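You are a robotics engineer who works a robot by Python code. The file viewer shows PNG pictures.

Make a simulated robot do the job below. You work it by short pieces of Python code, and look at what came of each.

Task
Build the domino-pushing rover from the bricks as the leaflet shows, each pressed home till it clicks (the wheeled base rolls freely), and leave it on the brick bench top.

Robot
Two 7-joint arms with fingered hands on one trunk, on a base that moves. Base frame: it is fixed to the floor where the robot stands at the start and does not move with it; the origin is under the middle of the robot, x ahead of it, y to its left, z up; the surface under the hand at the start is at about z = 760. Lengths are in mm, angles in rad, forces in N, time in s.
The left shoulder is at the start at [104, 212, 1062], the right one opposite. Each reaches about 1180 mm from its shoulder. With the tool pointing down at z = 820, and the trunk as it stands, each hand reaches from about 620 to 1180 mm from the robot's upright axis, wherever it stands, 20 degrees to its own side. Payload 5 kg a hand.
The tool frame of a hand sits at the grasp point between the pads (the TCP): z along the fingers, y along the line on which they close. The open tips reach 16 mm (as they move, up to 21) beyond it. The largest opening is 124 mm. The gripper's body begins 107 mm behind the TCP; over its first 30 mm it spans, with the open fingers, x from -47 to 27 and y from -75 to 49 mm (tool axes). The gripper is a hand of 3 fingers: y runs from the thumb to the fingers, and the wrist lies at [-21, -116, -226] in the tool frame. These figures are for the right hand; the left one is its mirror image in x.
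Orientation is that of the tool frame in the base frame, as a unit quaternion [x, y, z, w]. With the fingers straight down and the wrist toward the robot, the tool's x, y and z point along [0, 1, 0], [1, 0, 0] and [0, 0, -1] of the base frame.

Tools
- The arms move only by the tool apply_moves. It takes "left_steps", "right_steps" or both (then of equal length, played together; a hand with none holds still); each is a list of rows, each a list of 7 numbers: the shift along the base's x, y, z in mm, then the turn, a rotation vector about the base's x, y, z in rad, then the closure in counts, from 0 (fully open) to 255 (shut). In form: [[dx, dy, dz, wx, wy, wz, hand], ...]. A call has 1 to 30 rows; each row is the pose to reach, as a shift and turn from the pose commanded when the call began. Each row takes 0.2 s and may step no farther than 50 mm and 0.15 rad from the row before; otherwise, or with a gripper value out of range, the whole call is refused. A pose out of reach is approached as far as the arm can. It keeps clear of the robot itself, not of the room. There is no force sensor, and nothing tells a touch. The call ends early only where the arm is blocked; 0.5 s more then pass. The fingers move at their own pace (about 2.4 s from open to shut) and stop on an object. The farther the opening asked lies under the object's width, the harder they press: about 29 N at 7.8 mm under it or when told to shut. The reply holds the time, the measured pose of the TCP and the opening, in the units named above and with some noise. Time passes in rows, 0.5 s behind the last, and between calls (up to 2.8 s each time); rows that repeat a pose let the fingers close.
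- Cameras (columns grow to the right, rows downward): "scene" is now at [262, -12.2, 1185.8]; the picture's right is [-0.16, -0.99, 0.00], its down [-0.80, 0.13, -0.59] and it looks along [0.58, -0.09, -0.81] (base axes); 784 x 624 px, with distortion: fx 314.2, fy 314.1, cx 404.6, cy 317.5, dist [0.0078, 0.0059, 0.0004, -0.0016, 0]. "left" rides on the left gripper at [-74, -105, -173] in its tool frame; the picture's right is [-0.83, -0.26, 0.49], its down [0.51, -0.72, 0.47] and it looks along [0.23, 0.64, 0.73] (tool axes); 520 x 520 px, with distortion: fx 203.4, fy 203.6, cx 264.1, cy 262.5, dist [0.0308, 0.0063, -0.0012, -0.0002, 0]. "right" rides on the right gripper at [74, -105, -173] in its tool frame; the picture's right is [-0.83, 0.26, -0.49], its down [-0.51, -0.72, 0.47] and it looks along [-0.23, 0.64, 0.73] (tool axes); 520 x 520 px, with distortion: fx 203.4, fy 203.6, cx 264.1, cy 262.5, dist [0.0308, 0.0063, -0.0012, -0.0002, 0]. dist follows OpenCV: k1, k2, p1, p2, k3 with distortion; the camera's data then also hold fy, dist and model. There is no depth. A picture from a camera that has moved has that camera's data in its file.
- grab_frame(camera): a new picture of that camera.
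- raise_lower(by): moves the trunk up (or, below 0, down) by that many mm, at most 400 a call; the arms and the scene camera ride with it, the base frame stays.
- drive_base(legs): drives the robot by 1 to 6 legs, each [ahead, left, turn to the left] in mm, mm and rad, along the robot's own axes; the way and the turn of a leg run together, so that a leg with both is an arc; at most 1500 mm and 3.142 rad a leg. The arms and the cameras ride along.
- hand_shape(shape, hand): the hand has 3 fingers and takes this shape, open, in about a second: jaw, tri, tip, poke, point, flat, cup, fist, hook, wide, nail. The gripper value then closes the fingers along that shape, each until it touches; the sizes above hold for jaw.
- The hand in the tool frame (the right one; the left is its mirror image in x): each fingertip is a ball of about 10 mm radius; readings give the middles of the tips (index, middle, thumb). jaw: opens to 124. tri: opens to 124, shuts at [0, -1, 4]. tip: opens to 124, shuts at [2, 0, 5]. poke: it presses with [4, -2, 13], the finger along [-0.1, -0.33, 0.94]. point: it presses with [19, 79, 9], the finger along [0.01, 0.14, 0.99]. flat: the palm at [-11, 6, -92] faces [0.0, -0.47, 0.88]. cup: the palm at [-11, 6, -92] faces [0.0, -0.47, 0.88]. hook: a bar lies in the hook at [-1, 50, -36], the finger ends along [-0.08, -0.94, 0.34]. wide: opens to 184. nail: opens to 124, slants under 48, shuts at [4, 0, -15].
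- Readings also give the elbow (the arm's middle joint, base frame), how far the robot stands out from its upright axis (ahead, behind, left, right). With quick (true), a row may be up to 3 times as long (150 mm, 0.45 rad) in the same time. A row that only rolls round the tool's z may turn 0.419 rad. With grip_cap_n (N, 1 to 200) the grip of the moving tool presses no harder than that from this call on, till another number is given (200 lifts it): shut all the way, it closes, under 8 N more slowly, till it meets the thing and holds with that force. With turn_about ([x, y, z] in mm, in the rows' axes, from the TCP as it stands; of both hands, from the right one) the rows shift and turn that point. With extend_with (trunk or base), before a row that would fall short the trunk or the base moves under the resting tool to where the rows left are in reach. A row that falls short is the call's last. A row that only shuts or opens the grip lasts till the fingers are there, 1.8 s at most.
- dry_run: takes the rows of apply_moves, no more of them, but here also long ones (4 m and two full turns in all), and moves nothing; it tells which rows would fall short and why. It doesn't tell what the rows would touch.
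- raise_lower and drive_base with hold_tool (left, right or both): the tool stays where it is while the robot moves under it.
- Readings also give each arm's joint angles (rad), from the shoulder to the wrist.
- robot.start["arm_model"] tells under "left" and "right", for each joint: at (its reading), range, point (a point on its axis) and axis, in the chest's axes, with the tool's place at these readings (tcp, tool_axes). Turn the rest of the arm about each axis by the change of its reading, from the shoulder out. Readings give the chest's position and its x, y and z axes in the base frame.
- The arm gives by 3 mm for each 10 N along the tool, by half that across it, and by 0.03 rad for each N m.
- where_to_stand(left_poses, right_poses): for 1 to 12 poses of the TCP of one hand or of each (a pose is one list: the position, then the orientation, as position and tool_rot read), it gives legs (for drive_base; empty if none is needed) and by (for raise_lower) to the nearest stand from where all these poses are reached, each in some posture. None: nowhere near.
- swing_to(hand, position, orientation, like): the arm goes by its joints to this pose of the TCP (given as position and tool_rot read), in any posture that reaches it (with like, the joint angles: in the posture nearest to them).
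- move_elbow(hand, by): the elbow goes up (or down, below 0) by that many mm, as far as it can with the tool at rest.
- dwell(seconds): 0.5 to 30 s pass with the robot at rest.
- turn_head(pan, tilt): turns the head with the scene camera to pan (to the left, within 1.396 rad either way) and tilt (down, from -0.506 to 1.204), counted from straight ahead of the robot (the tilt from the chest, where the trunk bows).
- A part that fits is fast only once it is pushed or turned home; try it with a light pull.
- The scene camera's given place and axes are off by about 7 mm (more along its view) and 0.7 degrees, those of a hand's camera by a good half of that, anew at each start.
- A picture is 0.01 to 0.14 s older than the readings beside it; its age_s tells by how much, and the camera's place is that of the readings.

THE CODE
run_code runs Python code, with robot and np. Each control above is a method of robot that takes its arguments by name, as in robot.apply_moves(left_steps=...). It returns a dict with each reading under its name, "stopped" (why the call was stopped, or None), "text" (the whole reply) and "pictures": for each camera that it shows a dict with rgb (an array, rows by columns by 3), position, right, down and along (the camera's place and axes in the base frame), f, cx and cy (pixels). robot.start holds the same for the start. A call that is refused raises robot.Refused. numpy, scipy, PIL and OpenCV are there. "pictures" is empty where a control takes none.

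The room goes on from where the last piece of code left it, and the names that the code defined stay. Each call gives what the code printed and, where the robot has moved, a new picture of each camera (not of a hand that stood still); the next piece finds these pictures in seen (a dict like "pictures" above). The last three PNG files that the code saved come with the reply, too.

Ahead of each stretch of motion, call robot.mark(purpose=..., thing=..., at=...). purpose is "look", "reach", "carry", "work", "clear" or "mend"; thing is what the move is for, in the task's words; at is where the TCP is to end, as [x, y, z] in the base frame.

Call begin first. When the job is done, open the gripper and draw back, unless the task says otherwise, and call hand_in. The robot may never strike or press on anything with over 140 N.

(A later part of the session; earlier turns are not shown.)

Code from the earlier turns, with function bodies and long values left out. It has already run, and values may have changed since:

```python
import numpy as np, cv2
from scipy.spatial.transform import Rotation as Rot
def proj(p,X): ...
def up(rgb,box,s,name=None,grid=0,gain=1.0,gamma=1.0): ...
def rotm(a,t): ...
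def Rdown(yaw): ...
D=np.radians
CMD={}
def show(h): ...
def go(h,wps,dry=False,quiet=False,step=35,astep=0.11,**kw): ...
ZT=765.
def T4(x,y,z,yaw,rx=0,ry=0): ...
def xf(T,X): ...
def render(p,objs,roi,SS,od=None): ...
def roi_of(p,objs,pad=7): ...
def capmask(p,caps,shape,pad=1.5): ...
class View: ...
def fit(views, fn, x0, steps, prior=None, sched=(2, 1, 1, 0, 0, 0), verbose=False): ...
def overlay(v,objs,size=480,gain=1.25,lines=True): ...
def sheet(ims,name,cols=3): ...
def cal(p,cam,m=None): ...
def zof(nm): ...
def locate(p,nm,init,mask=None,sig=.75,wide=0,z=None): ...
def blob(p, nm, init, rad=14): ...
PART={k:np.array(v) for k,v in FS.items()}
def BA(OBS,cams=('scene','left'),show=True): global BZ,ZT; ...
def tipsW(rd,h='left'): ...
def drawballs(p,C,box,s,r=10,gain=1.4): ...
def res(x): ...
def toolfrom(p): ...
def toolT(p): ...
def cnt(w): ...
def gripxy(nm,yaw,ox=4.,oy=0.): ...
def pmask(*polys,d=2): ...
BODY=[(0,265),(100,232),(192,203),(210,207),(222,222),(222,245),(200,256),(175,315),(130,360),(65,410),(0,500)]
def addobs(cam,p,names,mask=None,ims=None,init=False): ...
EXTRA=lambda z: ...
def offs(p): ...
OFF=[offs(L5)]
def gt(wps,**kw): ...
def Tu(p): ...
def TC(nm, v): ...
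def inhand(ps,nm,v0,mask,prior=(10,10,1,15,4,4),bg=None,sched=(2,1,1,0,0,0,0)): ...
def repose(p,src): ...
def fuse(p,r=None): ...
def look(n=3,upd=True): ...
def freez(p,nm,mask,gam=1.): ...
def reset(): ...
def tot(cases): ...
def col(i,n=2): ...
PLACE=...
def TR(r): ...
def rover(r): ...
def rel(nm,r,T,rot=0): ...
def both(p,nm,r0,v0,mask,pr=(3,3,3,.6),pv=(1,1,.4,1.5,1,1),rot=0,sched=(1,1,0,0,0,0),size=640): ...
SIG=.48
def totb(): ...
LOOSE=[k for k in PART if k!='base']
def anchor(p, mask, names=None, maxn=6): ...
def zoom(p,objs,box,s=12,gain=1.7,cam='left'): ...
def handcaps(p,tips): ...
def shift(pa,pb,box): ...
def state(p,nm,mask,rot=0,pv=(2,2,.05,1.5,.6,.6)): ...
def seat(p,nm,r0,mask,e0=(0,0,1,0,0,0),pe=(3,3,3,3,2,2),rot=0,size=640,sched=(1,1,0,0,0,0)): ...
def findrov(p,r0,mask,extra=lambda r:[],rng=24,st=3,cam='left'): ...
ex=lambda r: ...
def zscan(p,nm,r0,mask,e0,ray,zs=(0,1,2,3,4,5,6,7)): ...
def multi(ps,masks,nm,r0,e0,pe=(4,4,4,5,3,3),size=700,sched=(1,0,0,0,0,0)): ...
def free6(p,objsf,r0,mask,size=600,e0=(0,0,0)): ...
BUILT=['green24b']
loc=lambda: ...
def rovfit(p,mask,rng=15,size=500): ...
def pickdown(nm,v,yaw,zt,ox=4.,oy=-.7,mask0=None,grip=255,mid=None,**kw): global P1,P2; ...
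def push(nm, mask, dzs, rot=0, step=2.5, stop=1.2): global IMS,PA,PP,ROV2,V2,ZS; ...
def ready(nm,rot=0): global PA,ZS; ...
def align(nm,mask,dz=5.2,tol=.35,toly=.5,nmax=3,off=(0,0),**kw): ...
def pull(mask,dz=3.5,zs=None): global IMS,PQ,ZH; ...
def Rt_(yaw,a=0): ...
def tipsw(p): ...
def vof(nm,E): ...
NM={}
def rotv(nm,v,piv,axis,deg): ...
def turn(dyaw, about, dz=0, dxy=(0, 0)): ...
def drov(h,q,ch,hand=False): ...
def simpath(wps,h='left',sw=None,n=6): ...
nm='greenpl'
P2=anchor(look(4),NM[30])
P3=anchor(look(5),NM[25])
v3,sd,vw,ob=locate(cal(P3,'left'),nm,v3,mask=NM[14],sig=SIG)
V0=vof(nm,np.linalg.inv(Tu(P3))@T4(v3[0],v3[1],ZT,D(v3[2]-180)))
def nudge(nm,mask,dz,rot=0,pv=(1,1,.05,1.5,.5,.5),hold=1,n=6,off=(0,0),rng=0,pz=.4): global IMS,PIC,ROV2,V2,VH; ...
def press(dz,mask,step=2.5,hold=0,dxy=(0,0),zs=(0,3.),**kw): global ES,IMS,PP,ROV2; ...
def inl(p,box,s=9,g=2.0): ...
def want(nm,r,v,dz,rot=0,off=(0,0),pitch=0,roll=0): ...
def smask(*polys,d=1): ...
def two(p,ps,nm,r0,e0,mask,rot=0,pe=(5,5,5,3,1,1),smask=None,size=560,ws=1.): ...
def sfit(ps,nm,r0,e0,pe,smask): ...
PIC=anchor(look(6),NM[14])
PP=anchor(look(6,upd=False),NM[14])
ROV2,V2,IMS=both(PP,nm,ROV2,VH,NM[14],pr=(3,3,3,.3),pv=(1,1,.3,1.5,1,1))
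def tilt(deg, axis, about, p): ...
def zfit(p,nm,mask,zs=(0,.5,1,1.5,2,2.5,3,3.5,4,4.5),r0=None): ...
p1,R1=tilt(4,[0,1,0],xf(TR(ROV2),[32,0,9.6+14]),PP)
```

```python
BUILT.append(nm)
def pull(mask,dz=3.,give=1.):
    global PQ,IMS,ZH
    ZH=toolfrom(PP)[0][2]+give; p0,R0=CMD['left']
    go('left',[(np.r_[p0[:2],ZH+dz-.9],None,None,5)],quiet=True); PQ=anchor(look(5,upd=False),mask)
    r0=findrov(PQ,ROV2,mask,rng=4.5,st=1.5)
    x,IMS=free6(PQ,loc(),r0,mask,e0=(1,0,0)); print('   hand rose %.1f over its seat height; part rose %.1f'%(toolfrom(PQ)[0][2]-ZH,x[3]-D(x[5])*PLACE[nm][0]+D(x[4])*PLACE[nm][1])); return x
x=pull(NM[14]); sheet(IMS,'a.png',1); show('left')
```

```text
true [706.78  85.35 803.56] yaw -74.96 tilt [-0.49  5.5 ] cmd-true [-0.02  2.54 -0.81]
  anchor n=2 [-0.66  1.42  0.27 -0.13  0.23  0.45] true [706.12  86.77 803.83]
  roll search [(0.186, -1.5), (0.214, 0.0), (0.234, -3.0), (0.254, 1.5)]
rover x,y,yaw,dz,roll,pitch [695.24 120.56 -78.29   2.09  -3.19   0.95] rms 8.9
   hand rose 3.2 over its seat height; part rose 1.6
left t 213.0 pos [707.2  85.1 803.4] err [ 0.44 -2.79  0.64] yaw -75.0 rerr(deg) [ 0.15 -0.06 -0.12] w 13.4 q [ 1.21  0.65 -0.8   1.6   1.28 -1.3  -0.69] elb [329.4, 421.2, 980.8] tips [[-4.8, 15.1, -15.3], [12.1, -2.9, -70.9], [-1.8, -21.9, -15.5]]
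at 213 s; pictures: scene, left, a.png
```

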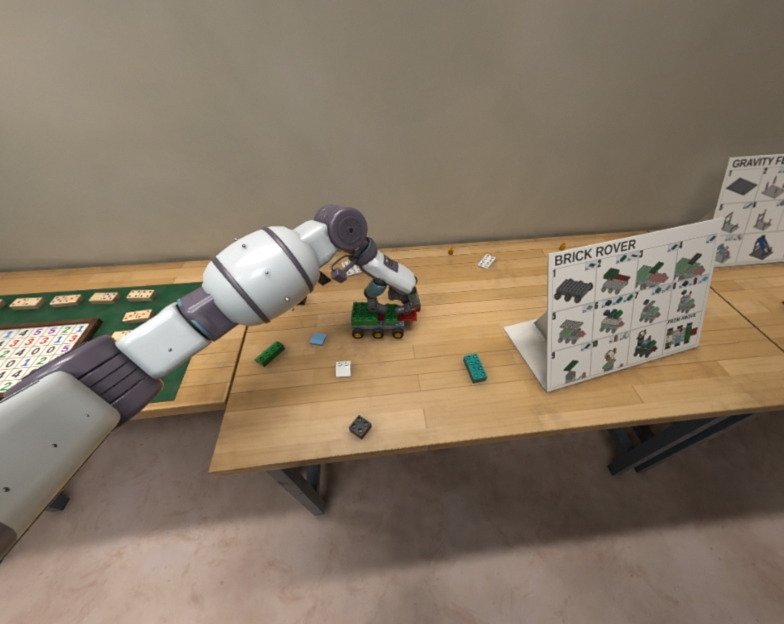

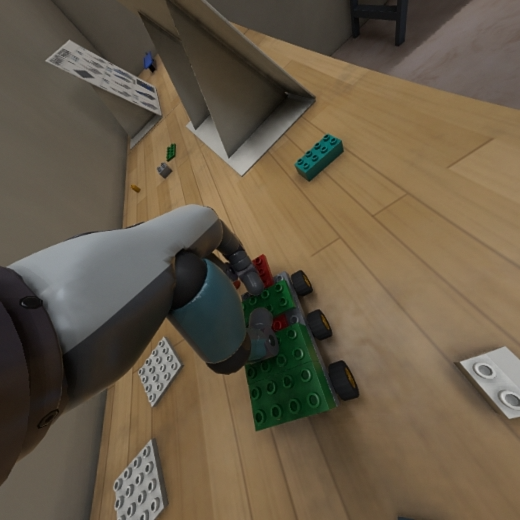

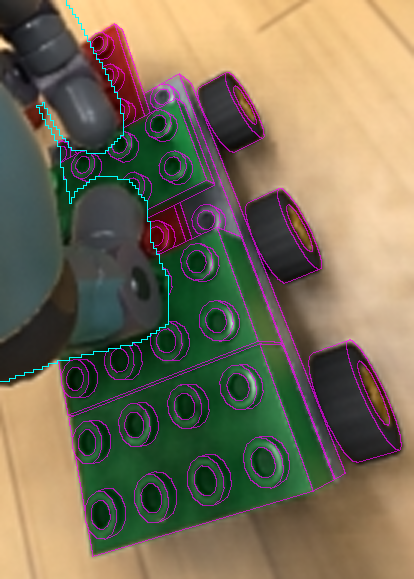

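```python
def release(w,down=4.,rise=22):
    p0,R0=CMD['left']; robot.mark(purpose='clear',thing=THING[nm],at=[float(x) for x in p0+[0,0,rise]])
    go('left',[(p0+[0,0,-down],None,None,2.5),(None,None,cnt(w))],quiet=True)
    t=toolfrom(PQ)[0]; OFF[0]=(np.r_[(p0-t)[:2],-1.2],OFF[0][1]); return t
THING=dict(red26='red 2x6 plate',greenpl='green 2x4 plate',blackpl='black 2x4 plate',w44a='rear white 4x4 plate',w44b='front white 4x4 plate',dg22='black 2x2 brick',teal='teal 2x4 brick',gslope='green 2x4 slope',grey22='grey 2x2 brick',w24='white 2x4 plate',black22='second black 2x2 brick',redcyl='red round brick',blue='blue 2x2 tile',greenpl2='second green 2x4 plate',wslope='white 2x2 slope',y1='yellow round brick',y2='second yellow round brick')
c=PART['blackpl'][:2]; R=Rt_(PART['blackpl'][2]-180,1.5); xy=c-(R@np.array([-3.7,-.8,-5]))[:2]
simpath([((707,86,830),Rdown(D(-72)),0),(np.r_[xy,790],R,0),(np.r_[xy,762],R,0)])
t0=release(21)
nm='blackpl'; LOOSE.remove(nm); robot.mark(purpose='reach',thing=THING[nm],at=[float(xy[0]),float(xy[1]),float(ZT+3.2)])
r=gt([(np.r_[t0[:2],812],None,None,10),(np.r_[t0[:2]*.93+xy*.07,830],Rt_(-70,-2),cnt(30),20),(np.r_[t0[:2]*.55+xy*.45,826],Rt_(-55,0),None,40),(np.r_[t0[:2]*.08+xy*.92,797],R,None,40),(np.r_[xy,ZT+14],R,None,16)])
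P1=anchor(look(5),NM[30]); OFF[0]=offs(P1)
v,sd,vw,ob=locate(cal(P1,'left'),nm,PART[nm],mask=NM[30],sig=SIG); print(v,sd,PART[nm])
Tp=T4(v[0],v[1],ZT,D(v[2]-180)); print(xf(np.linalg.inv(Tp),tipsw(P1)))
sheet([overlay(vw,ob,gain=2.5),drawballs(cal(P1,'left'),tipsw(P1),(215,240,335,360),5)],'a.png',2)
```

```text
sim [707.  86. 830.] True [ 1.18  0.68 -0.74  1.63  1.34 -1.27 -0.66] sw 56 leaf/wall/bench/rover [251. 230. 155. 152.]
  sim [839.59 336.48 790.  ] True [ 1.2   0.75 -0.59  1.21  1.24 -1.04 -0.52] sw 56 leaf/wall/bench/rover [296.  47. 153. 179.]
  sim [839.59 336.48 762.  ] True [ 1.18  0.73 -0.6   1.17  1.24 -1.   -0.55] sw 56 leaf/wall/bench/rover [535.  47. 133. 224.]
left t 217.6 pos [841.7 337.1 773.7] err [ 1.47 -0.5   2.02] yaw -34.1 rerr(deg) [-0.1   0.15 -0.19] w 30.2 q [ 1.19  0.73 -0.59  1.17  1.23 -1.02 -0.55] elb [313.8, 454.3, 999.4] tips [[-4.3, 25.6, -14.0], [12.7, -4.3, -57.1], [-2.1, -26.3, -15.0]]
  true [841.65 337.16 772.93] yaw -33.97 tilt [ 1.13 -0.73] cmd-true [-1.42  0.44 -1.25]
  anchor n=3 [ 0.5  -0.83 -0.46  0.19 -0.04  1.29] true [842.16 336.33 772.47]
[837.03 333.52 146.39] [0.04 0.05 0.12] [836.75 333.93 146.08]
[[ 27.96   0.74  28.19]
 [-23.94   3.21  27.97]]
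at 218 s; pictures: scene, left, a.png
```

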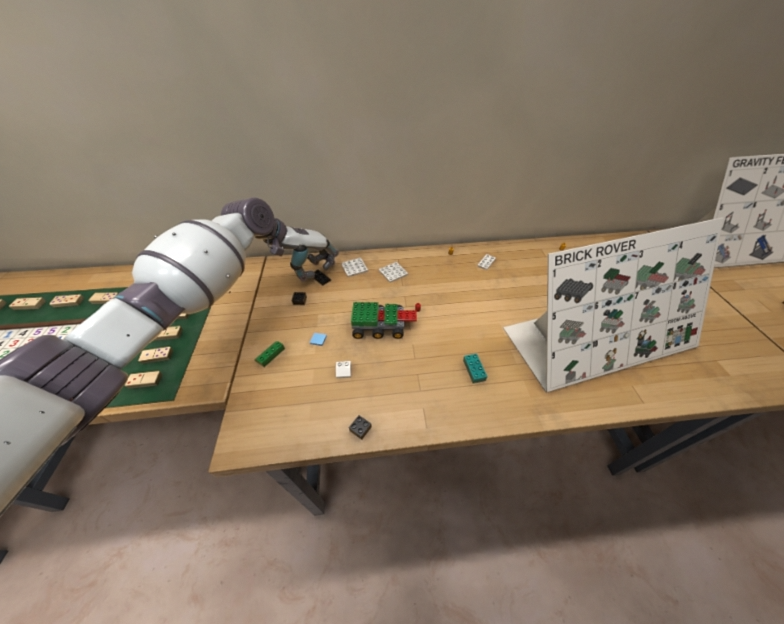

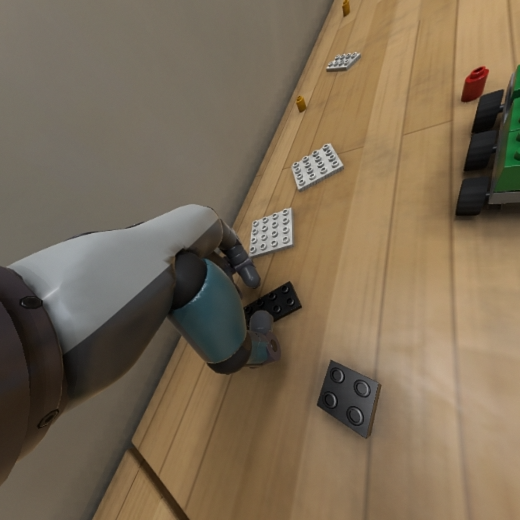

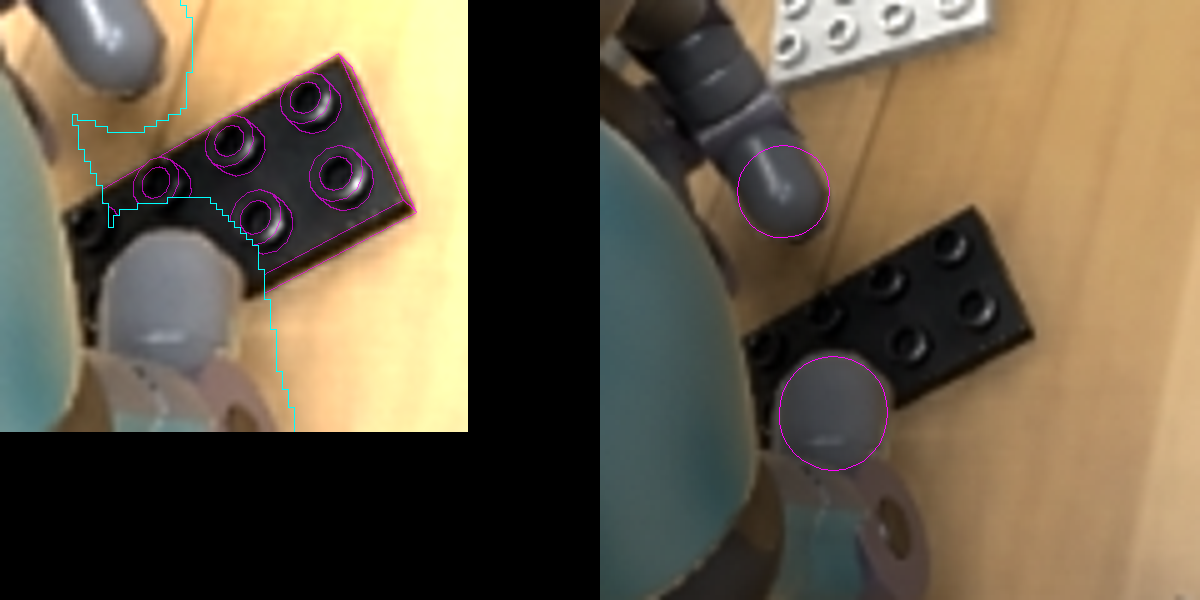

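```python
def studpick(v,flip=180,zt=3.6,dyaw=2.2,mask=None,cap=7,tool=(-3.,-2.3),roll=1.5,lo=2.6,hi=4.8):
    global P2,P3,V0,v3
    R=Rt_(v[2]-flip+dyaw,roll); xy=v[:2]-(R@np.array([tool[0],tool[1],-5]))[:2]
    gt([(np.r_[xy,ZT+zt],R,None,5.5)],quiet=True); P2=anchor(look(4),NM[30]); OFF[0]=offs(P2); z=toolfrom(P2)[0][2]-ZT
    v2,sd,vw,ob=locate(cal(P2,'left'),nm,v,mask=NM[30],sig=SIG); Tp=T4(v2[0],v2[1],ZT,D(v2[2]-flip)); print('z',z,xf(np.linalg.inv(Tp),tipsw(P2)))
    if not lo<z<hi: print('height off'); return None
    go('left',[(None,None,255),(None,None,None),(None,None,None)],grip_cap_n=cap); P3=anchor(look(5),NM[14]); OFF[0]=offs(P3)
    v3,sd,vw,ob=locate(cal(P3,'left'),nm,v2,mask=NM[14],sig=SIG); print(v3,sd)
    V0=vof(nm,np.linalg.inv(Tu(P3))@T4(v3[0],v3[1],ZT,D(v3[2]-flip))); print('V0',V0); return [overlay(vw,ob,gain=2)]
ims=studpick(v)
if ims: sheet(ims,'a.png')
```

```text
true [839.52 335.65 763.36] yaw -31.28 tilt [ 1.61 -0.66] cmd-true [-0.78  0.43 -1.68]
  anchor n=3 [ 0.12 -0.79 -0.79  0.28 -0.07  1.26] true [839.64 334.86 762.58]
z 3.7011782502137294 [[ 26.78  -0.7   18.44]
 [-25.17  -0.78  17.9 ]]
left t 220.3 pos [839.2 335.5 764. ] err [ 0.46 -0.58  2.32] yaw -31.3 rerr(deg) [ 0.01 -0.23  0.03] w 13.4 q [ 1.16  0.73 -0.59  1.2   1.19 -0.99 -0.48] elb [302.4, 454.7, 992.8] tips [[-5.1, 15.9, -14.2], [11.6, -3.7, -66.7], [-3.3, -22.5, -16.9]]
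  true [839.42 335.39 763.72] yaw -31.32 tilt [ 1.67 -0.66] cmd-true [-0.68  0.69 -2.04]
  anchor n=3 [ 0.15 -0.66 -0.68  0.24 -0.08  1.24] true [839.57 334.74 763.04]
[835.54 334.27 146.65] [0.06 0.05 0.17]
V0 [-3.23 -2.5  -4.05 -2.11 -0.32  1.77]
at 220 s; pictures: scene, left, a.png
```

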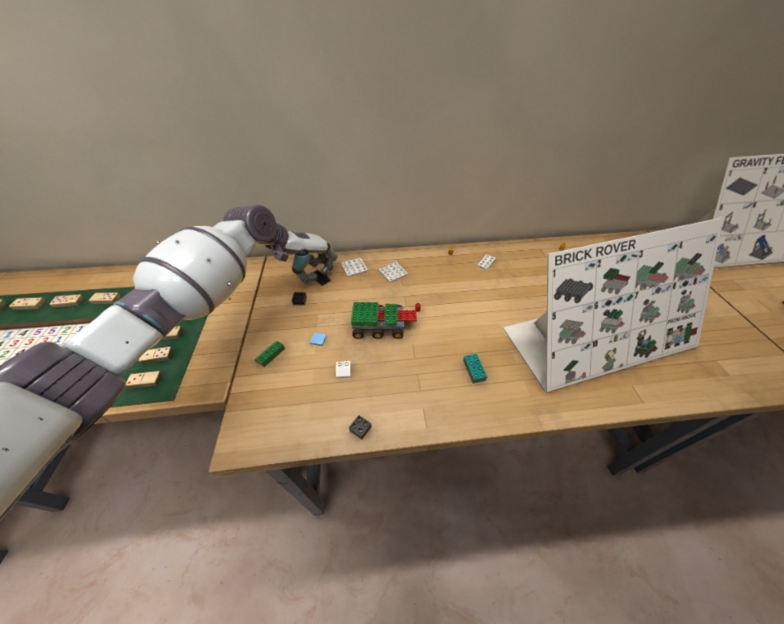

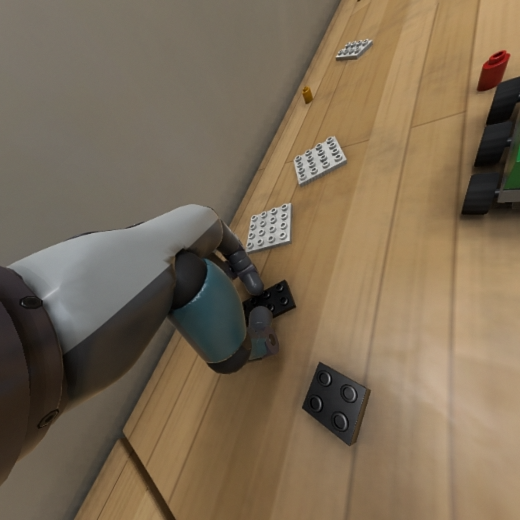

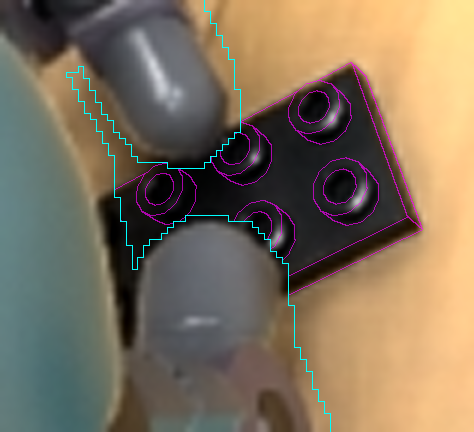

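```python
VH=V0.copy(); ROV2=np.array([696.,120.5,-78.4,-.15]); p1,R1=want(nm,ROV2,VH,10); t0,Rs=toolfrom(P3)
robot.mark(purpose='carry',thing=THING[nm],at=[float(x) for x in p1-[0,0,10]])
def slerp(Ra,Rb,s): return Rot.from_rotvec(Rot.from_matrix(Rb@Ra.T).as_rotvec()*s).as_matrix()@Ra
def carry(t0,Rs,p1,R1,zt,step=36,**kw):
    d=p1[:2]-t0[:2]; L=np.linalg.norm(d); a=min(.2,35/L); b=1-min(.1,14/L); zm=max(zt,t0[2]+30)
    return gt([(t0+[0,0,16],None,None,8),(np.r_[t0[:2]+d*a,t0[2]*.35+zm*.65],slerp(Rs,R1,a),None,24),(np.r_[t0[:2]+d*.5,zm+3],slerp(Rs,R1,.55),None,step),(np.r_[t0[:2]+d*b,zm],R1,None,step),(np.r_[p1[:2],p1[2]*.5+zm*.5],R1,None,16),(p1,R1,None,9)],**kw)
def arrive(mask,rng=9,pv=(1.5,1.5,.05,2,1,1.5),rot=0):
    global PIC,ROV2,V2,IMS,VH
    PIC=anchor(look(6),mask); OFF[0]=offs(PIC)
    ROV2=findrov(PIC,ROV2,mask,lambda r:[(nm,Tu(PIC)@TC(nm,VH))],rng=rng)
    ROV2,V2,IMS=both(PIC,nm,ROV2,VH,mask,pr=(3,3,3,.3),pv=pv,rot=rot,sched=(2,1,1,0,0,0,0)); sheet(IMS,'a.png',2)
OFF[0]=(np.array([-.2,.6,-1.5]),OFF[0][1])
carry(t0,Rs,p1,R1,832); arrive(NM[14])
```

```text
left t 223.5 pos [706.   85.4 818. ] err [ 0.59 -1.83  1.4 ] yaw -76.6 rerr(deg) [-0.06  0.17 -0.16] w 13.1 q [ 1.17  0.67 -0.73  1.59  1.39 -1.27 -0.78] elb [317.8, 427.0, 976.6] tips [[-5.1, 15.9, -14.2], [11.5, -3.8, -71.2], [-3.2, -21.0, -16.0]]
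  true [705.86  85.35 817.8 ] yaw -76.56 tilt [ 0.3  -1.68] cmd-true [-0.45  1.88 -1.2 ]
  anchor n=2 [-0.56  1.03 -0.09  0.21  0.01 -0.03] true [705.3   86.39 817.71]
  roll search [(0.205, 0.0), (0.233, -3.0), (0.283, 3.0), (0.286, -6.0)]
rover [697.37 120.78 -78.64  -0.49] +- [0.03 0.02 0.02 0.06] hand [-3.59 -1.7  -4.05 -2.62 -1.8   2.25] +- [0.12 0.14 0.05 0.37 0.5  0.57] rms 9.2
  REL(x,y,z,yaw,rx,ry) [-0.25 -0.94  9.96 -0.58 -1.92  0.48]
at 224 s; pictures: scene, left, a.png
```

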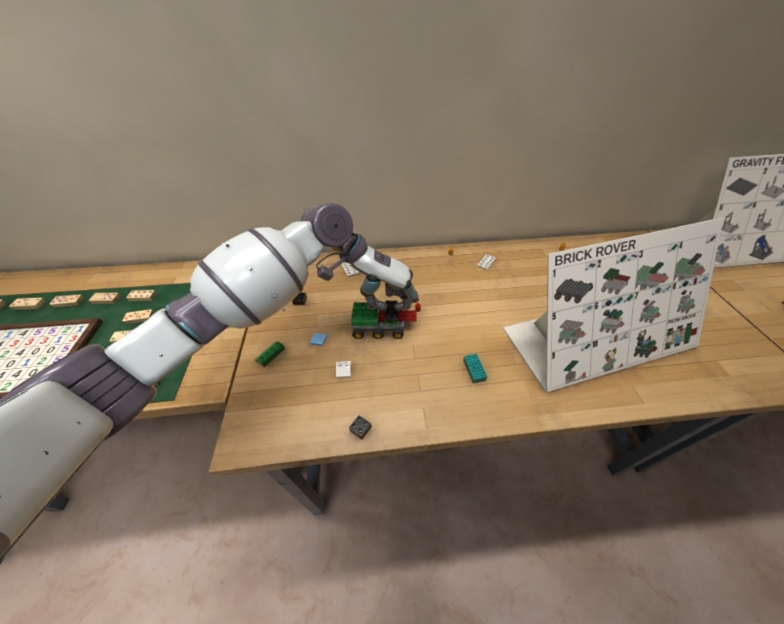

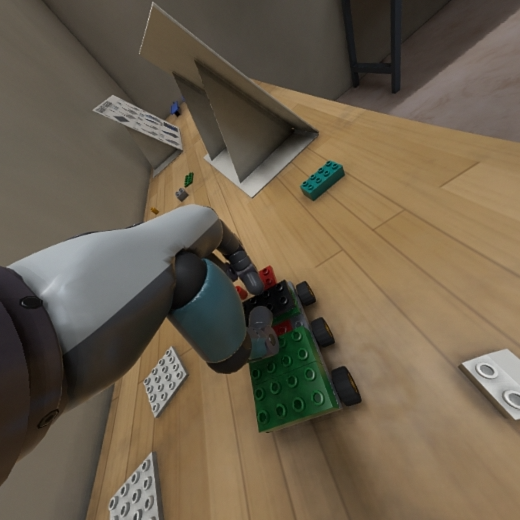

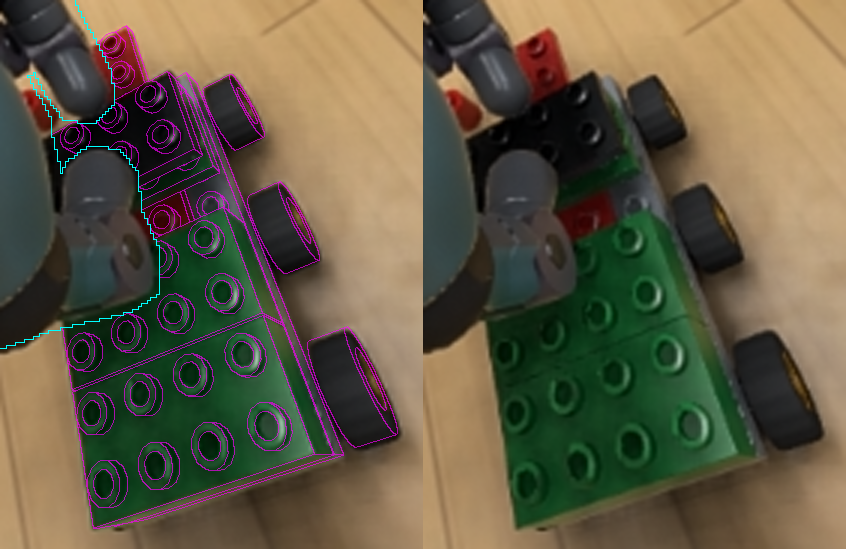

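```python
a,b=P3,PIC
for bx in ((272,282,283,292),(277,295,288,305),(259,289,268,298),(247,296,257,304),(266,301,273,308)): print(bx,shift(a,b,bx))
sheet([inl(p,(240,272,305,332),9,3.) for p in (P3,PIC)],'a.png',2)
for vv in (V0,V2):
    print(proj(cal(PIC,'left'),xf(Tu(PIC)@TC(nm,vv),[[8,-24,10],[-8,-24,10],[8,-8,10],[8,8,10]])).ravel())
```

```text
(272, 282, 283, 292) [-0.14 -0.17]
(277, 295, 288, 305) [-0.36 -0.28]
(259, 289, 268, 298) [-1.09  0.92]
(247, 296, 257, 304) [ 1.74 -3.14]
(266, 301, 273, 308) [0.2  1.22]
[278.07 286.58 282.4  299.82 264.97 293.53 252.37 300.24]
[277.22 287.19 281.32 300.52 264.28 294.19 251.87 300.9 ]
at 224 s; pictures: a.png
```

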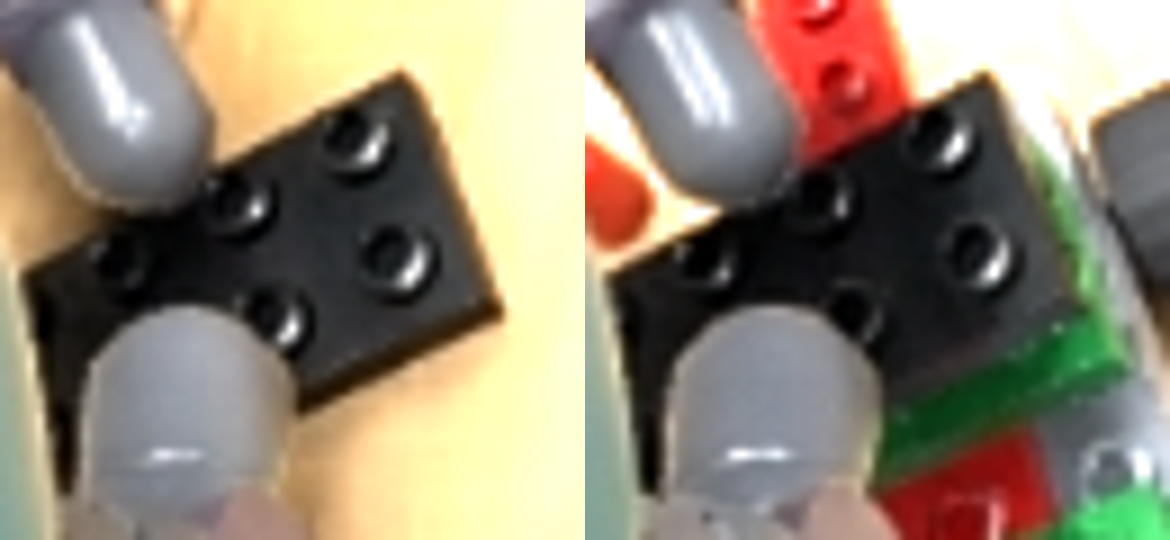

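```python
VH=np.array([-3.25,-2.42,-4.05,-2.25,-.8,1.8]); FIX=(.02,.02,.02,.02,.02,.02)
ROV2,_,_=both(PIC,nm,ROV2,VH,NM[14],pr=(3,3,3,.3),pv=FIX)
e=nudge(nm,NM[14],5.9,hold=0,pv=FIX,pz=.3); print(e); sheet(IMS,'a.png',2)
for bx in ((272,282,283,292),(277,295,288,305)): print(shift(P3,PIC,bx))
```

```text
rover [697.39 120.77 -78.63  -0.51] +- [0.03 0.02 0.02 0.06] hand [-3.26 -2.42 -4.06 -2.25 -0.8   1.8 ] +- [0.02 0.02 0.02 0.02 0.02 0.02] rms 9.1
  REL(x,y,z,yaw,rx,ry) [ 0.12 -1.61  9.98 -0.2  -0.9   0.07]
  true [707.37  86.81 814.32] yaw -76.23 tilt [ 1.46 -1.4 ] cmd-true [-0.46  0.88 -1.77]
  anchor n=2 [-1.02  0.34 -0.38  0.09  0.22 -0.28] true [706.35  87.15 813.94]
rover [697.24 120.83 -78.61  -0.24] +- [0.03 0.02 0.02 0.06] hand [-3.27 -2.42 -4.06 -2.25 -0.8   1.8 ] +- [0.02 0.02 0.02 0.02 0.02 0.02] rms 8.9
  REL(x,y,z,yaw,rx,ry) [-0.33 -0.24  5.9   0.13  0.27  0.12]
[-0.32 -0.24  5.9   0.13  0.27  0.11]
[-0.27 -0.11]
[-0.33 -0.38]
at 224 s; pictures: scene, left, a.png
```

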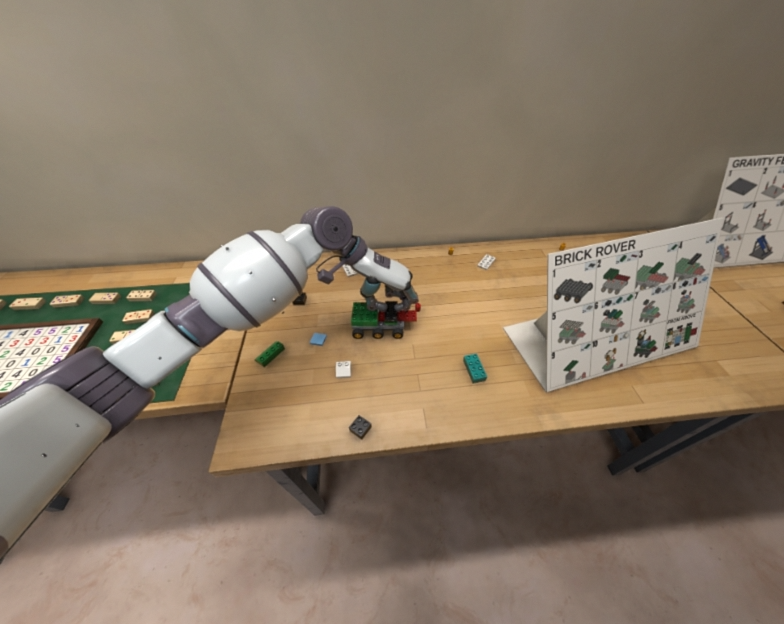

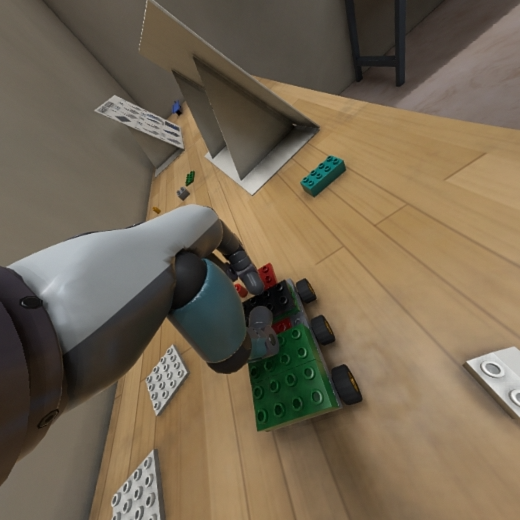

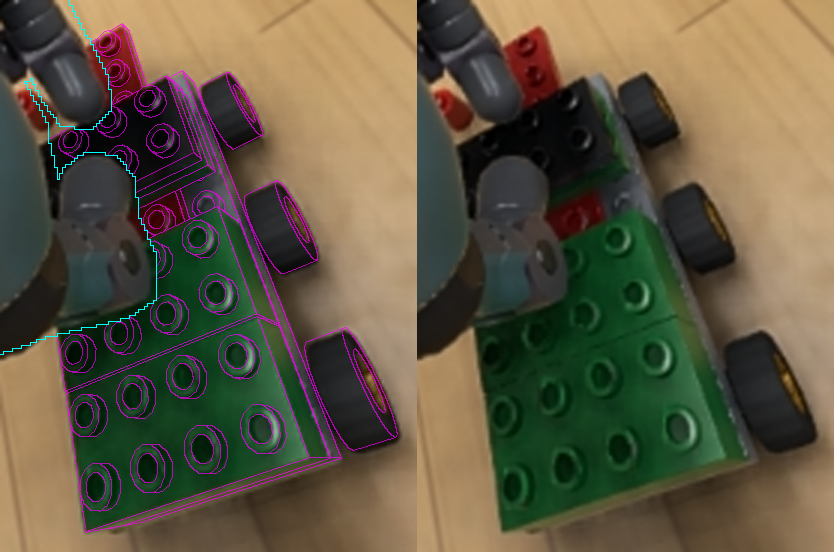

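```python
def touch(d,mask,dxy=(0,0),dyaw=0,rot=0):
    global PP,ROV2,IMS,ZS
    ZS=toolfrom(PIC)[0][2]-rel(nm,ROV2,Tu(PIC)@TC(nm,VH),rot)[2]
    p1,R1=turn(dyaw,xf(TR(ROV2),PLACE[nm]),-d/3,dxy); robot.mark(purpose='work',thing=THING[nm],at=[float(p1[0]),float(p1[1]),float(ZS)])
    go('left',[(p1,R1,None),(p1+[0,0,-d/3],None,None),(p1+[0,0,-d*2/3],None,None)],quiet=True)
    PP=anchor(look(6,upd=False),mask); ROV2,_,IMS=both(PP,nm,ROV2,VH,mask,pr=(3,3,3,.3),pv=FIX,rot=rot); sheet(IMS,'a.png',2)
    print('   force about %.0f N'%((toolfrom(PP)[0][2]-CMD['left'][0][2]-2)/.3))
touch(5.5,NM[14],dxy=(.1,.1))
```

```text
true [707.25  87.65 811.09] yaw -76.18 tilt [ 1.58 -1.42] cmd-true [-0.23 -0.04 -4.03]
  anchor n=2 [-0.77  0.19  0.13 -0.06  0.12 -0.26] true [706.49  87.84 811.22]
rover [697.02 121.68 -78.59  -0.42] +- [0.03 0.02 0.02 0.06] hand [-3.26 -2.41 -4.05 -2.25 -0.8   1.8 ] +- [0.02 0.02 0.02 0.02 0.02 0.02] rms 8.7
  REL(x,y,z,yaw,rx,ry) [-0.09  0.08  3.35  0.16  0.38  0.06]
   force about 7 N
at 225 s; pictures: scene, a.png
```

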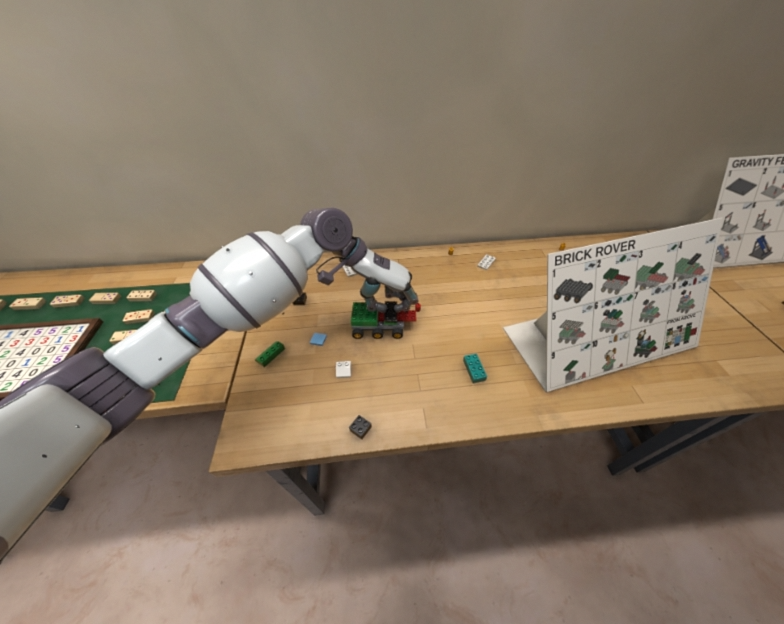

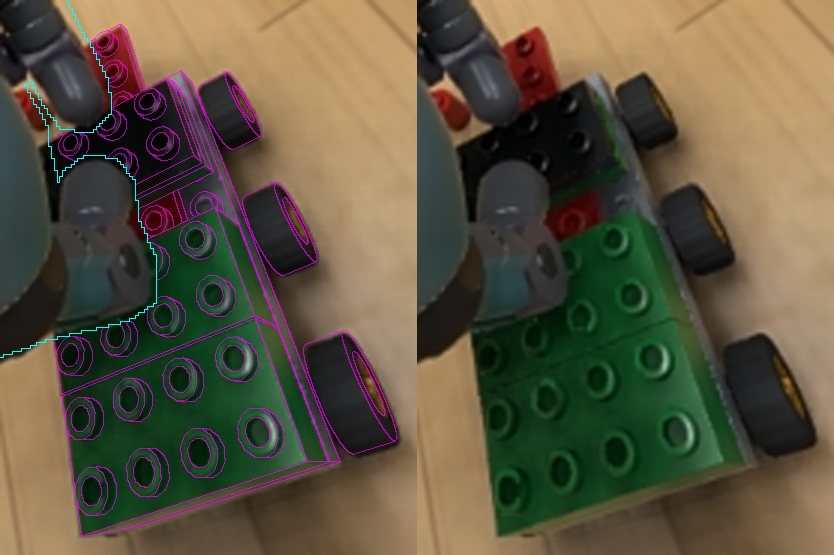

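```python
Z1=toolfrom(PP)[0][2]; press(14.5,NM[14],2.9,hold=1,zs=(0,2.5)); zfit(PP,nm,NM[14],zs=np.arange(-1,4.1,.5)); sheet(IMS,'a.png',2); print(Z1-toolfrom(PP)[0][2])
```

```text
true [707.27  84.86 805.2 ] yaw -76.10 tilt [ 1.74 -1.53] cmd-true [ -0.24   2.75 -12.64]
  anchor n=2 [-0.34  1.07  0.38  0.12 -0.15  0.04] true [706.93  85.93 805.58]
  roll search [(0.166, 3.0), (0.171, 1.5), (0.207, 0.0), (0.226, 4.5)]
rover [697.41 118.91 -78.57  -0.45] SEAT blackpl [-0.02  0.05 -0.13 -0.16 -0.11 -0.2 ] +- [0.05 0.05 0.17 0.2  0.25 0.28] rms 9.3
rover [697.42 118.91 -78.57  -0.47] SEAT blackpl [-0.02  0.07  1.32  0.06 -0.52  0.42] +- [0.05 0.05 0.17 0.21 0.25 0.27] rms 9.4
   hand z 805.58, force about 37 N, w 17.6 tips [[-4.8, 16.0, -17.2], [11.5, -3.8, -71.2], [-3.7, -22.1, -17.1]]
   zfit [0.25 0.23 0.22 0.23 0.23 0.24 0.26 0.28 0.29 0.31 0.33] -> 0.02
5.640419282792095
at 227 s; pictures: scene, left, a.png
```

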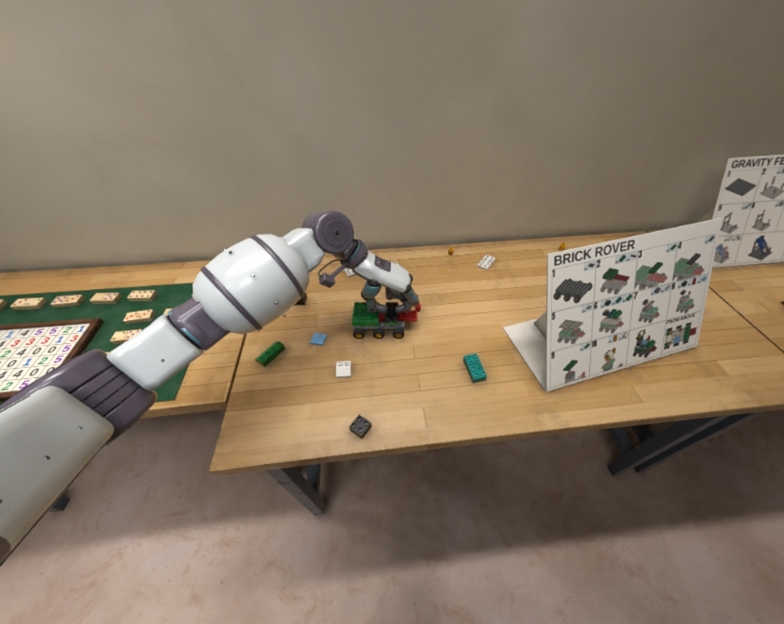

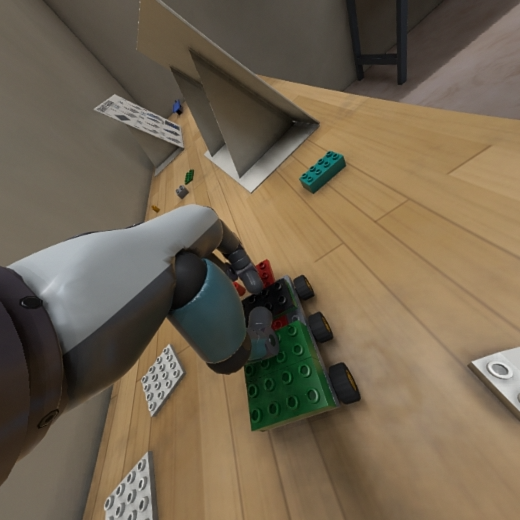

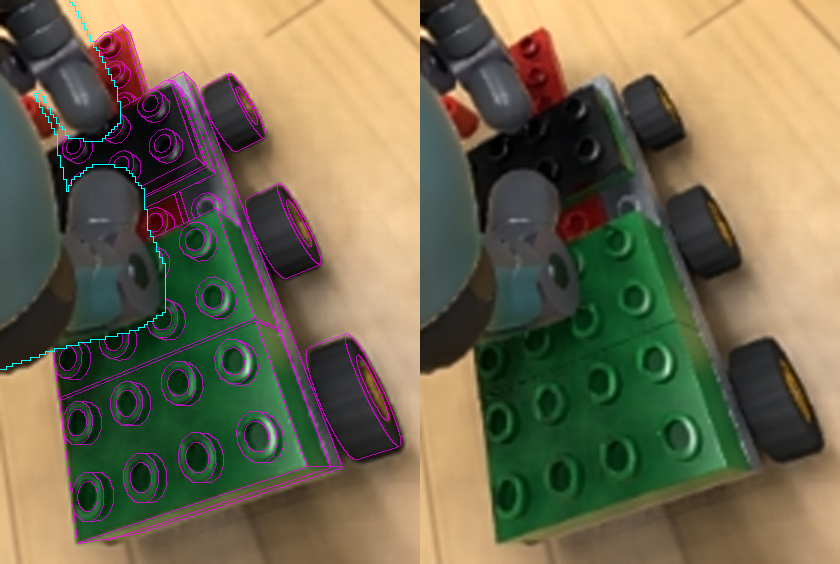

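```python
BUILT.append(nm); x=pull(NM[14],dz=2.8,give=1.8); sheet(IMS,'a.png',1)
for n_,ys in (('w44a',(35.67,-54.3)),('w44b',(44.85,-45.15))):
    for y in ys:
        print(n_,y); c=PART[n_][:2]; simpath([((707,86,835),Rdown(D(-72)),0),(np.r_[c,790],Rdown(D(y)),0),(np.r_[c,762],Rdown(D(y)),0)])
```

```text
true [707.9   86.68 811.06] yaw -76.27 tilt [ 1.59 -1.46] cmd-true [-0.88  0.93 -1.77]
  anchor n=2 [-0.68  0.53 -0.28  0.05  0.22 -0.02] true [707.22  87.21 810.77]
  roll search [(0.205, -1.5), (0.208, 0.0), (0.223, 1.5), (0.243, -3.0)]
rover x,y,yaw,dz,roll,pitch [696.65 120.1  -78.58   2.36  -2.13  -0.43] rms 9.2
   hand rose 3.4 over its seat height; part rose 2.6
w44a 35.67
  sim [707.  86. 835.] True [ 1.18  0.67 -0.73  1.63  1.33 -1.27 -0.66] sw 56 leaf/wall/bench/rover [249. 227. 147. 158.]
  sim [901.8  248.86 790.  ] True [ 1.34  0.53 -0.83  1.22  0.33 -1.35  1.12] sw 55 leaf/wall/bench/rover [288.  -2. 149. 119.]
  sim [901.8  248.86 762.  ] True [ 1.32  0.51 -0.84  1.18  0.32 -1.3   1.13] sw 56 leaf/wall/bench/rover [351.  -2. 134. 100.]
w44a -54.3
  sim [707.  86. 835.] True [ 1.18  0.67 -0.73  1.63  1.33 -1.27 -0.66] sw 56 leaf/wall/bench/rover [249. 227. 147. 158.]
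  sim [901.8  248.86 790.  ] True [ 1.45  0.54 -0.79  0.83  1.43 -1.14 -0.96] sw 55 leaf/wall/bench/rover [281.  26. 160. 167.]
  sim [901.8  248.86 762.  ] True [ 1.44  0.52 -0.79  0.77  1.44 -1.11 -1.01] sw 55 leaf/wall/bench/rover [470.  26. 152. 163.]
w44b 44.85
  sim [707.  86. 835.] True [ 1.18  0.67 -0.73  1.63  1.33 -1.27 -0.66] sw 56 leaf/wall/bench/rover [249. 227. 147. 158.]
  sim [903.57 128.94 790.  ] True [ 1.41  0.36 -0.96  1.16  0.27 -1.51  1.39] sw 55 leaf/wall/bench/rover [223.  37. 148. 102.]
  sim [903.57 128.94 762.  ] True [ 1.4   0.35 -0.97  1.12  0.26 -1.47  1.4 ] sw 56 leaf/wall/bench/rover [235.  37. 137.  81.]
w44b -45.15
  sim [707.  86. 835.] True [ 1.18  0.67 -0.73  1.63  1.33 -1.27 -0.66] sw 56 leaf/wall/bench/rover [249. 227. 147. 158.]
  sim [903.57 128.94 790.  ] True [ 1.41  0.48 -0.82  1.03  1.2  -1.04 -0.53] sw 54 leaf/wall/bench/rover [263.  54. 156. 126.]
  sim [903.57 128.94 762.  ] True [ 1.39  0.46 -0.82  0.98  1.21 -1.   -0.57] sw 54 leaf/wall/bench/rover [354.  54. 141. 106.]
at 228 s; pictures: scene, left, a.png
```

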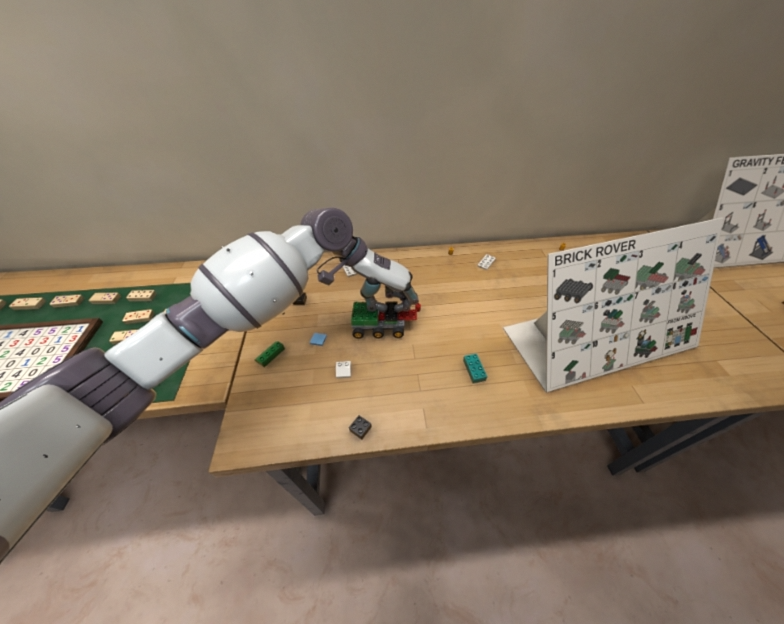

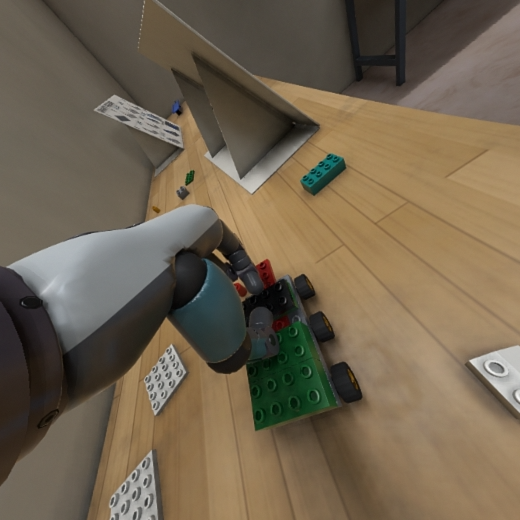

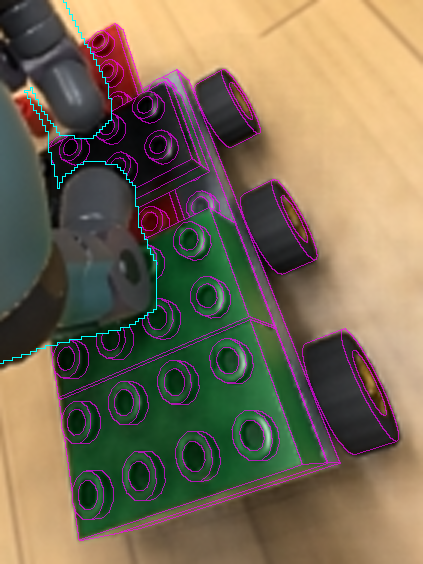

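```python
t0=release(21)
nm='w44a'; LOOSE.remove(nm); c=PART[nm][:2]; R=Rt_(PART[nm][2]-90+1.,1.0); xy=c-(R@np.array([-2.,-1.5,-5]))[:2]
robot.mark(purpose='reach',thing=THING[nm],at=[float(xy[0]),float(xy[1]),float(ZT+3.6)])
r=gt([(np.r_[t0[:2],818],None,None,10),(np.r_[t0[:2]*.92+xy*.08,834],Rt_(-74,1),cnt(34),20),(np.r_[t0[:2]*.55+xy*.45,828],Rt_(-64,1),cnt(52),40),(np.r_[t0[:2]*.08+xy*.92,799],R,None,40),(np.r_[xy,ZT+22],R,None,14)])
P1=anchor(look(5),NM[43]); OFF[0]=offs(P1)
up(P1['rgb'],(190,220,350,400),6,'b.png',grid=10,gain=1.1)
```

```text
left t 233.1 pos [904.8 250.9 780.7] err [0.64 1.72 1.02] yaw -53.5 rerr(deg) [-0.22  0.03 -0.22] w 51.7 q [ 1.41  0.5  -0.66  0.8   1.35 -1.16 -0.99] elb [409.0, 361.2, 1030.0] tips [[-2.5, 36.1, -11.1], [11.7, -4.8, -57.3], [-3.6, -37.2, -13.4]]
  true [905.02 250.59 780.84] yaw -53.51 tilt [ 0.51 -1.16] cmd-true [-0.85 -1.41 -1.17]
  anchor n=2 [-0.48  0.05 -0.76  0.64  0.16  0.07] true [904.54 250.64 780.08]
at 233 s; pictures: scene, left, b.png
```

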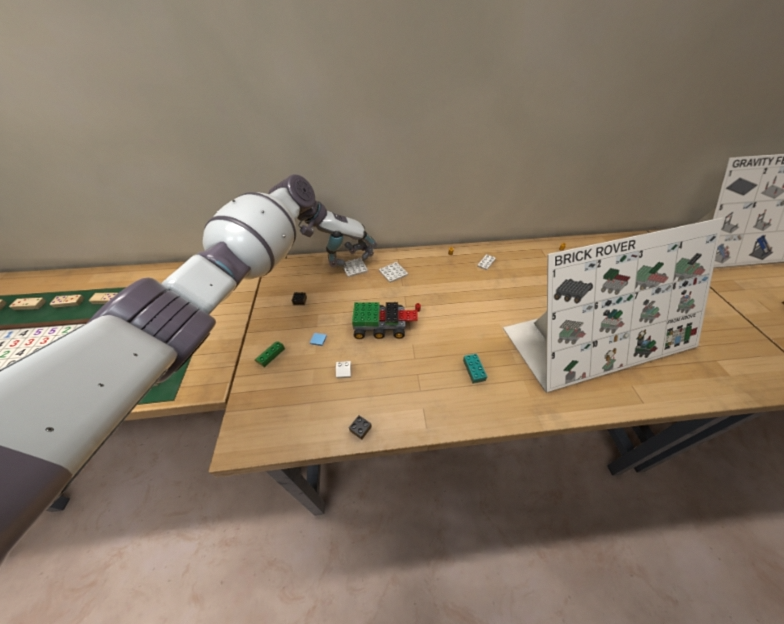

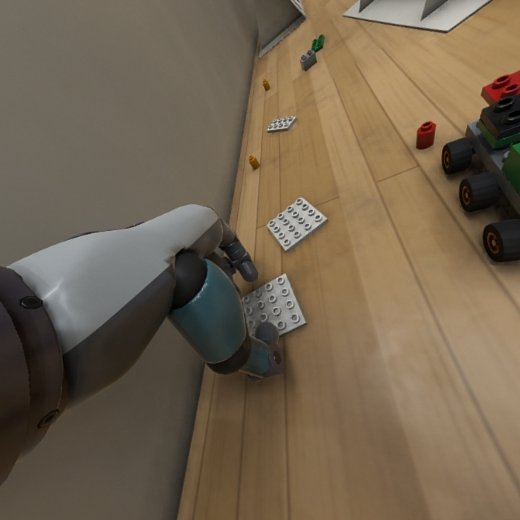

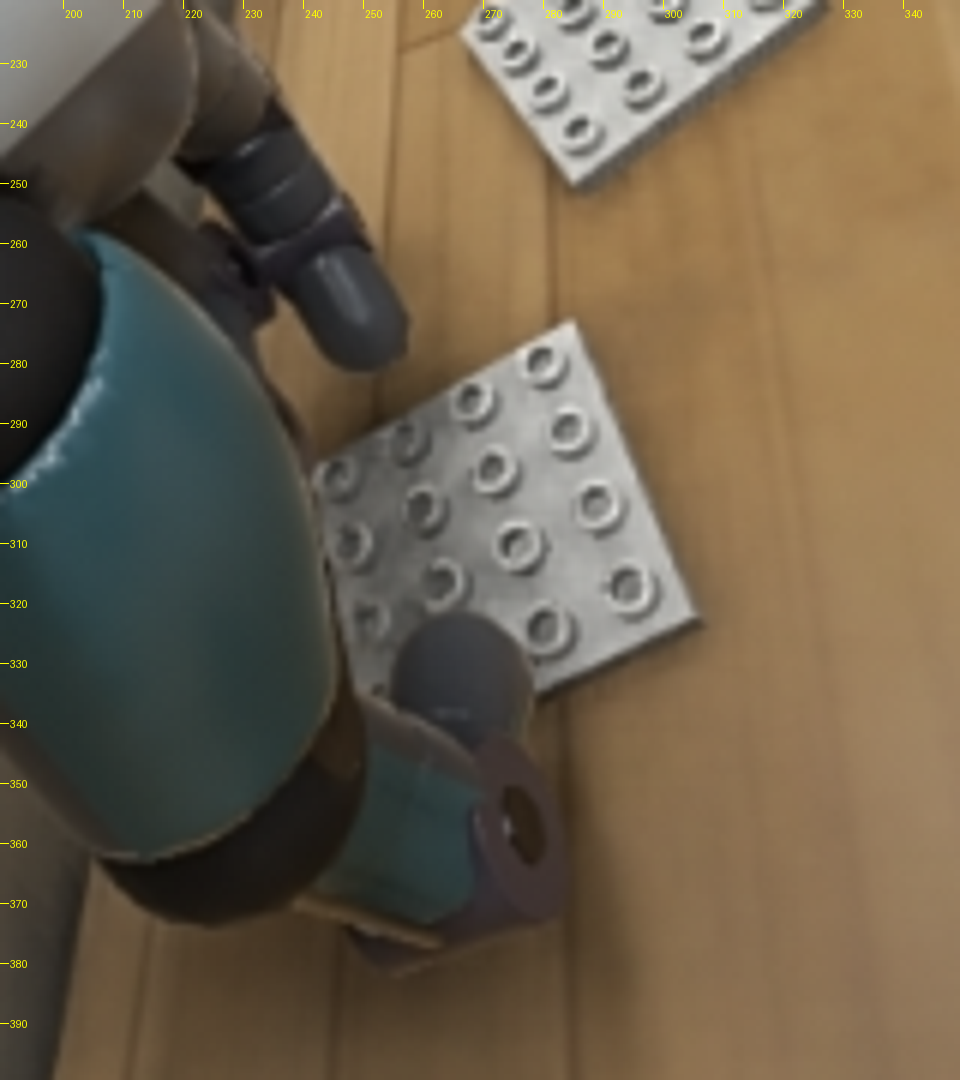

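```python
NM[50]=pmask(BODY,[(175,250),(205,255),(232,277),(243,300),(249,335),(255,336),(256,327),(265,321),(274,323),(279,333),(279,345),(285,360),(283,372),(255,382),(240,372),(222,375),(206,364),(170,315)],[(215,222),(226,224),(240,243),(257,268),(258,278),(251,282),(244,279),(237,269),(234,277),(205,254)],d=1)
v,sd,vw,ob=locate(cal(P1,'left'),nm,PART[nm],mask=NM[50],sig=SIG); print(v,sd,PART[nm])
R=Rt_(v[2]-90,1.3); xy=v[:2]-(R@np.array([-3.,-.7,-2]))[:2]
gt([(np.r_[xy,ZT+11],R,None,6)],quiet=True); P2=anchor(look(4),NM[50]); OFF[0]=offs(P2)
v2,sd,vw,ob=locate(cal(P2,'left'),nm,v,mask=NM[50],sig=SIG); Tp=T4(v2[0],v2[1],ZT,D(v2[2]-90)); print(v2,xf(np.linalg.inv(Tp),tipsw(P2)))
sheet([overlay(vw,ob,gain=1),drawballs(cal(P2,'left'),tipsw(P2),(225,255,315,355),6,gain=1.1)],'a.png',2)
```

```text
[902.27 249.9   35.81] [0.03 0.03 0.08] [901.8  248.86  35.67]
  true [904.7  248.94 769.56] yaw -53.99 tilt [ 1.   -1.05] cmd-true [ 0.06  0.65 -0.09]
  anchor n=2 [-0.04 -0.06 -0.18  0.34  0.1   0.02] true [904.67 248.88 769.38]
[901.86 249.99  35.87] [[ 38.36  -0.82  22.48]
 [-34.97  -2.11  22.96]]
at 234 s; pictures: scene, left, a.png
```

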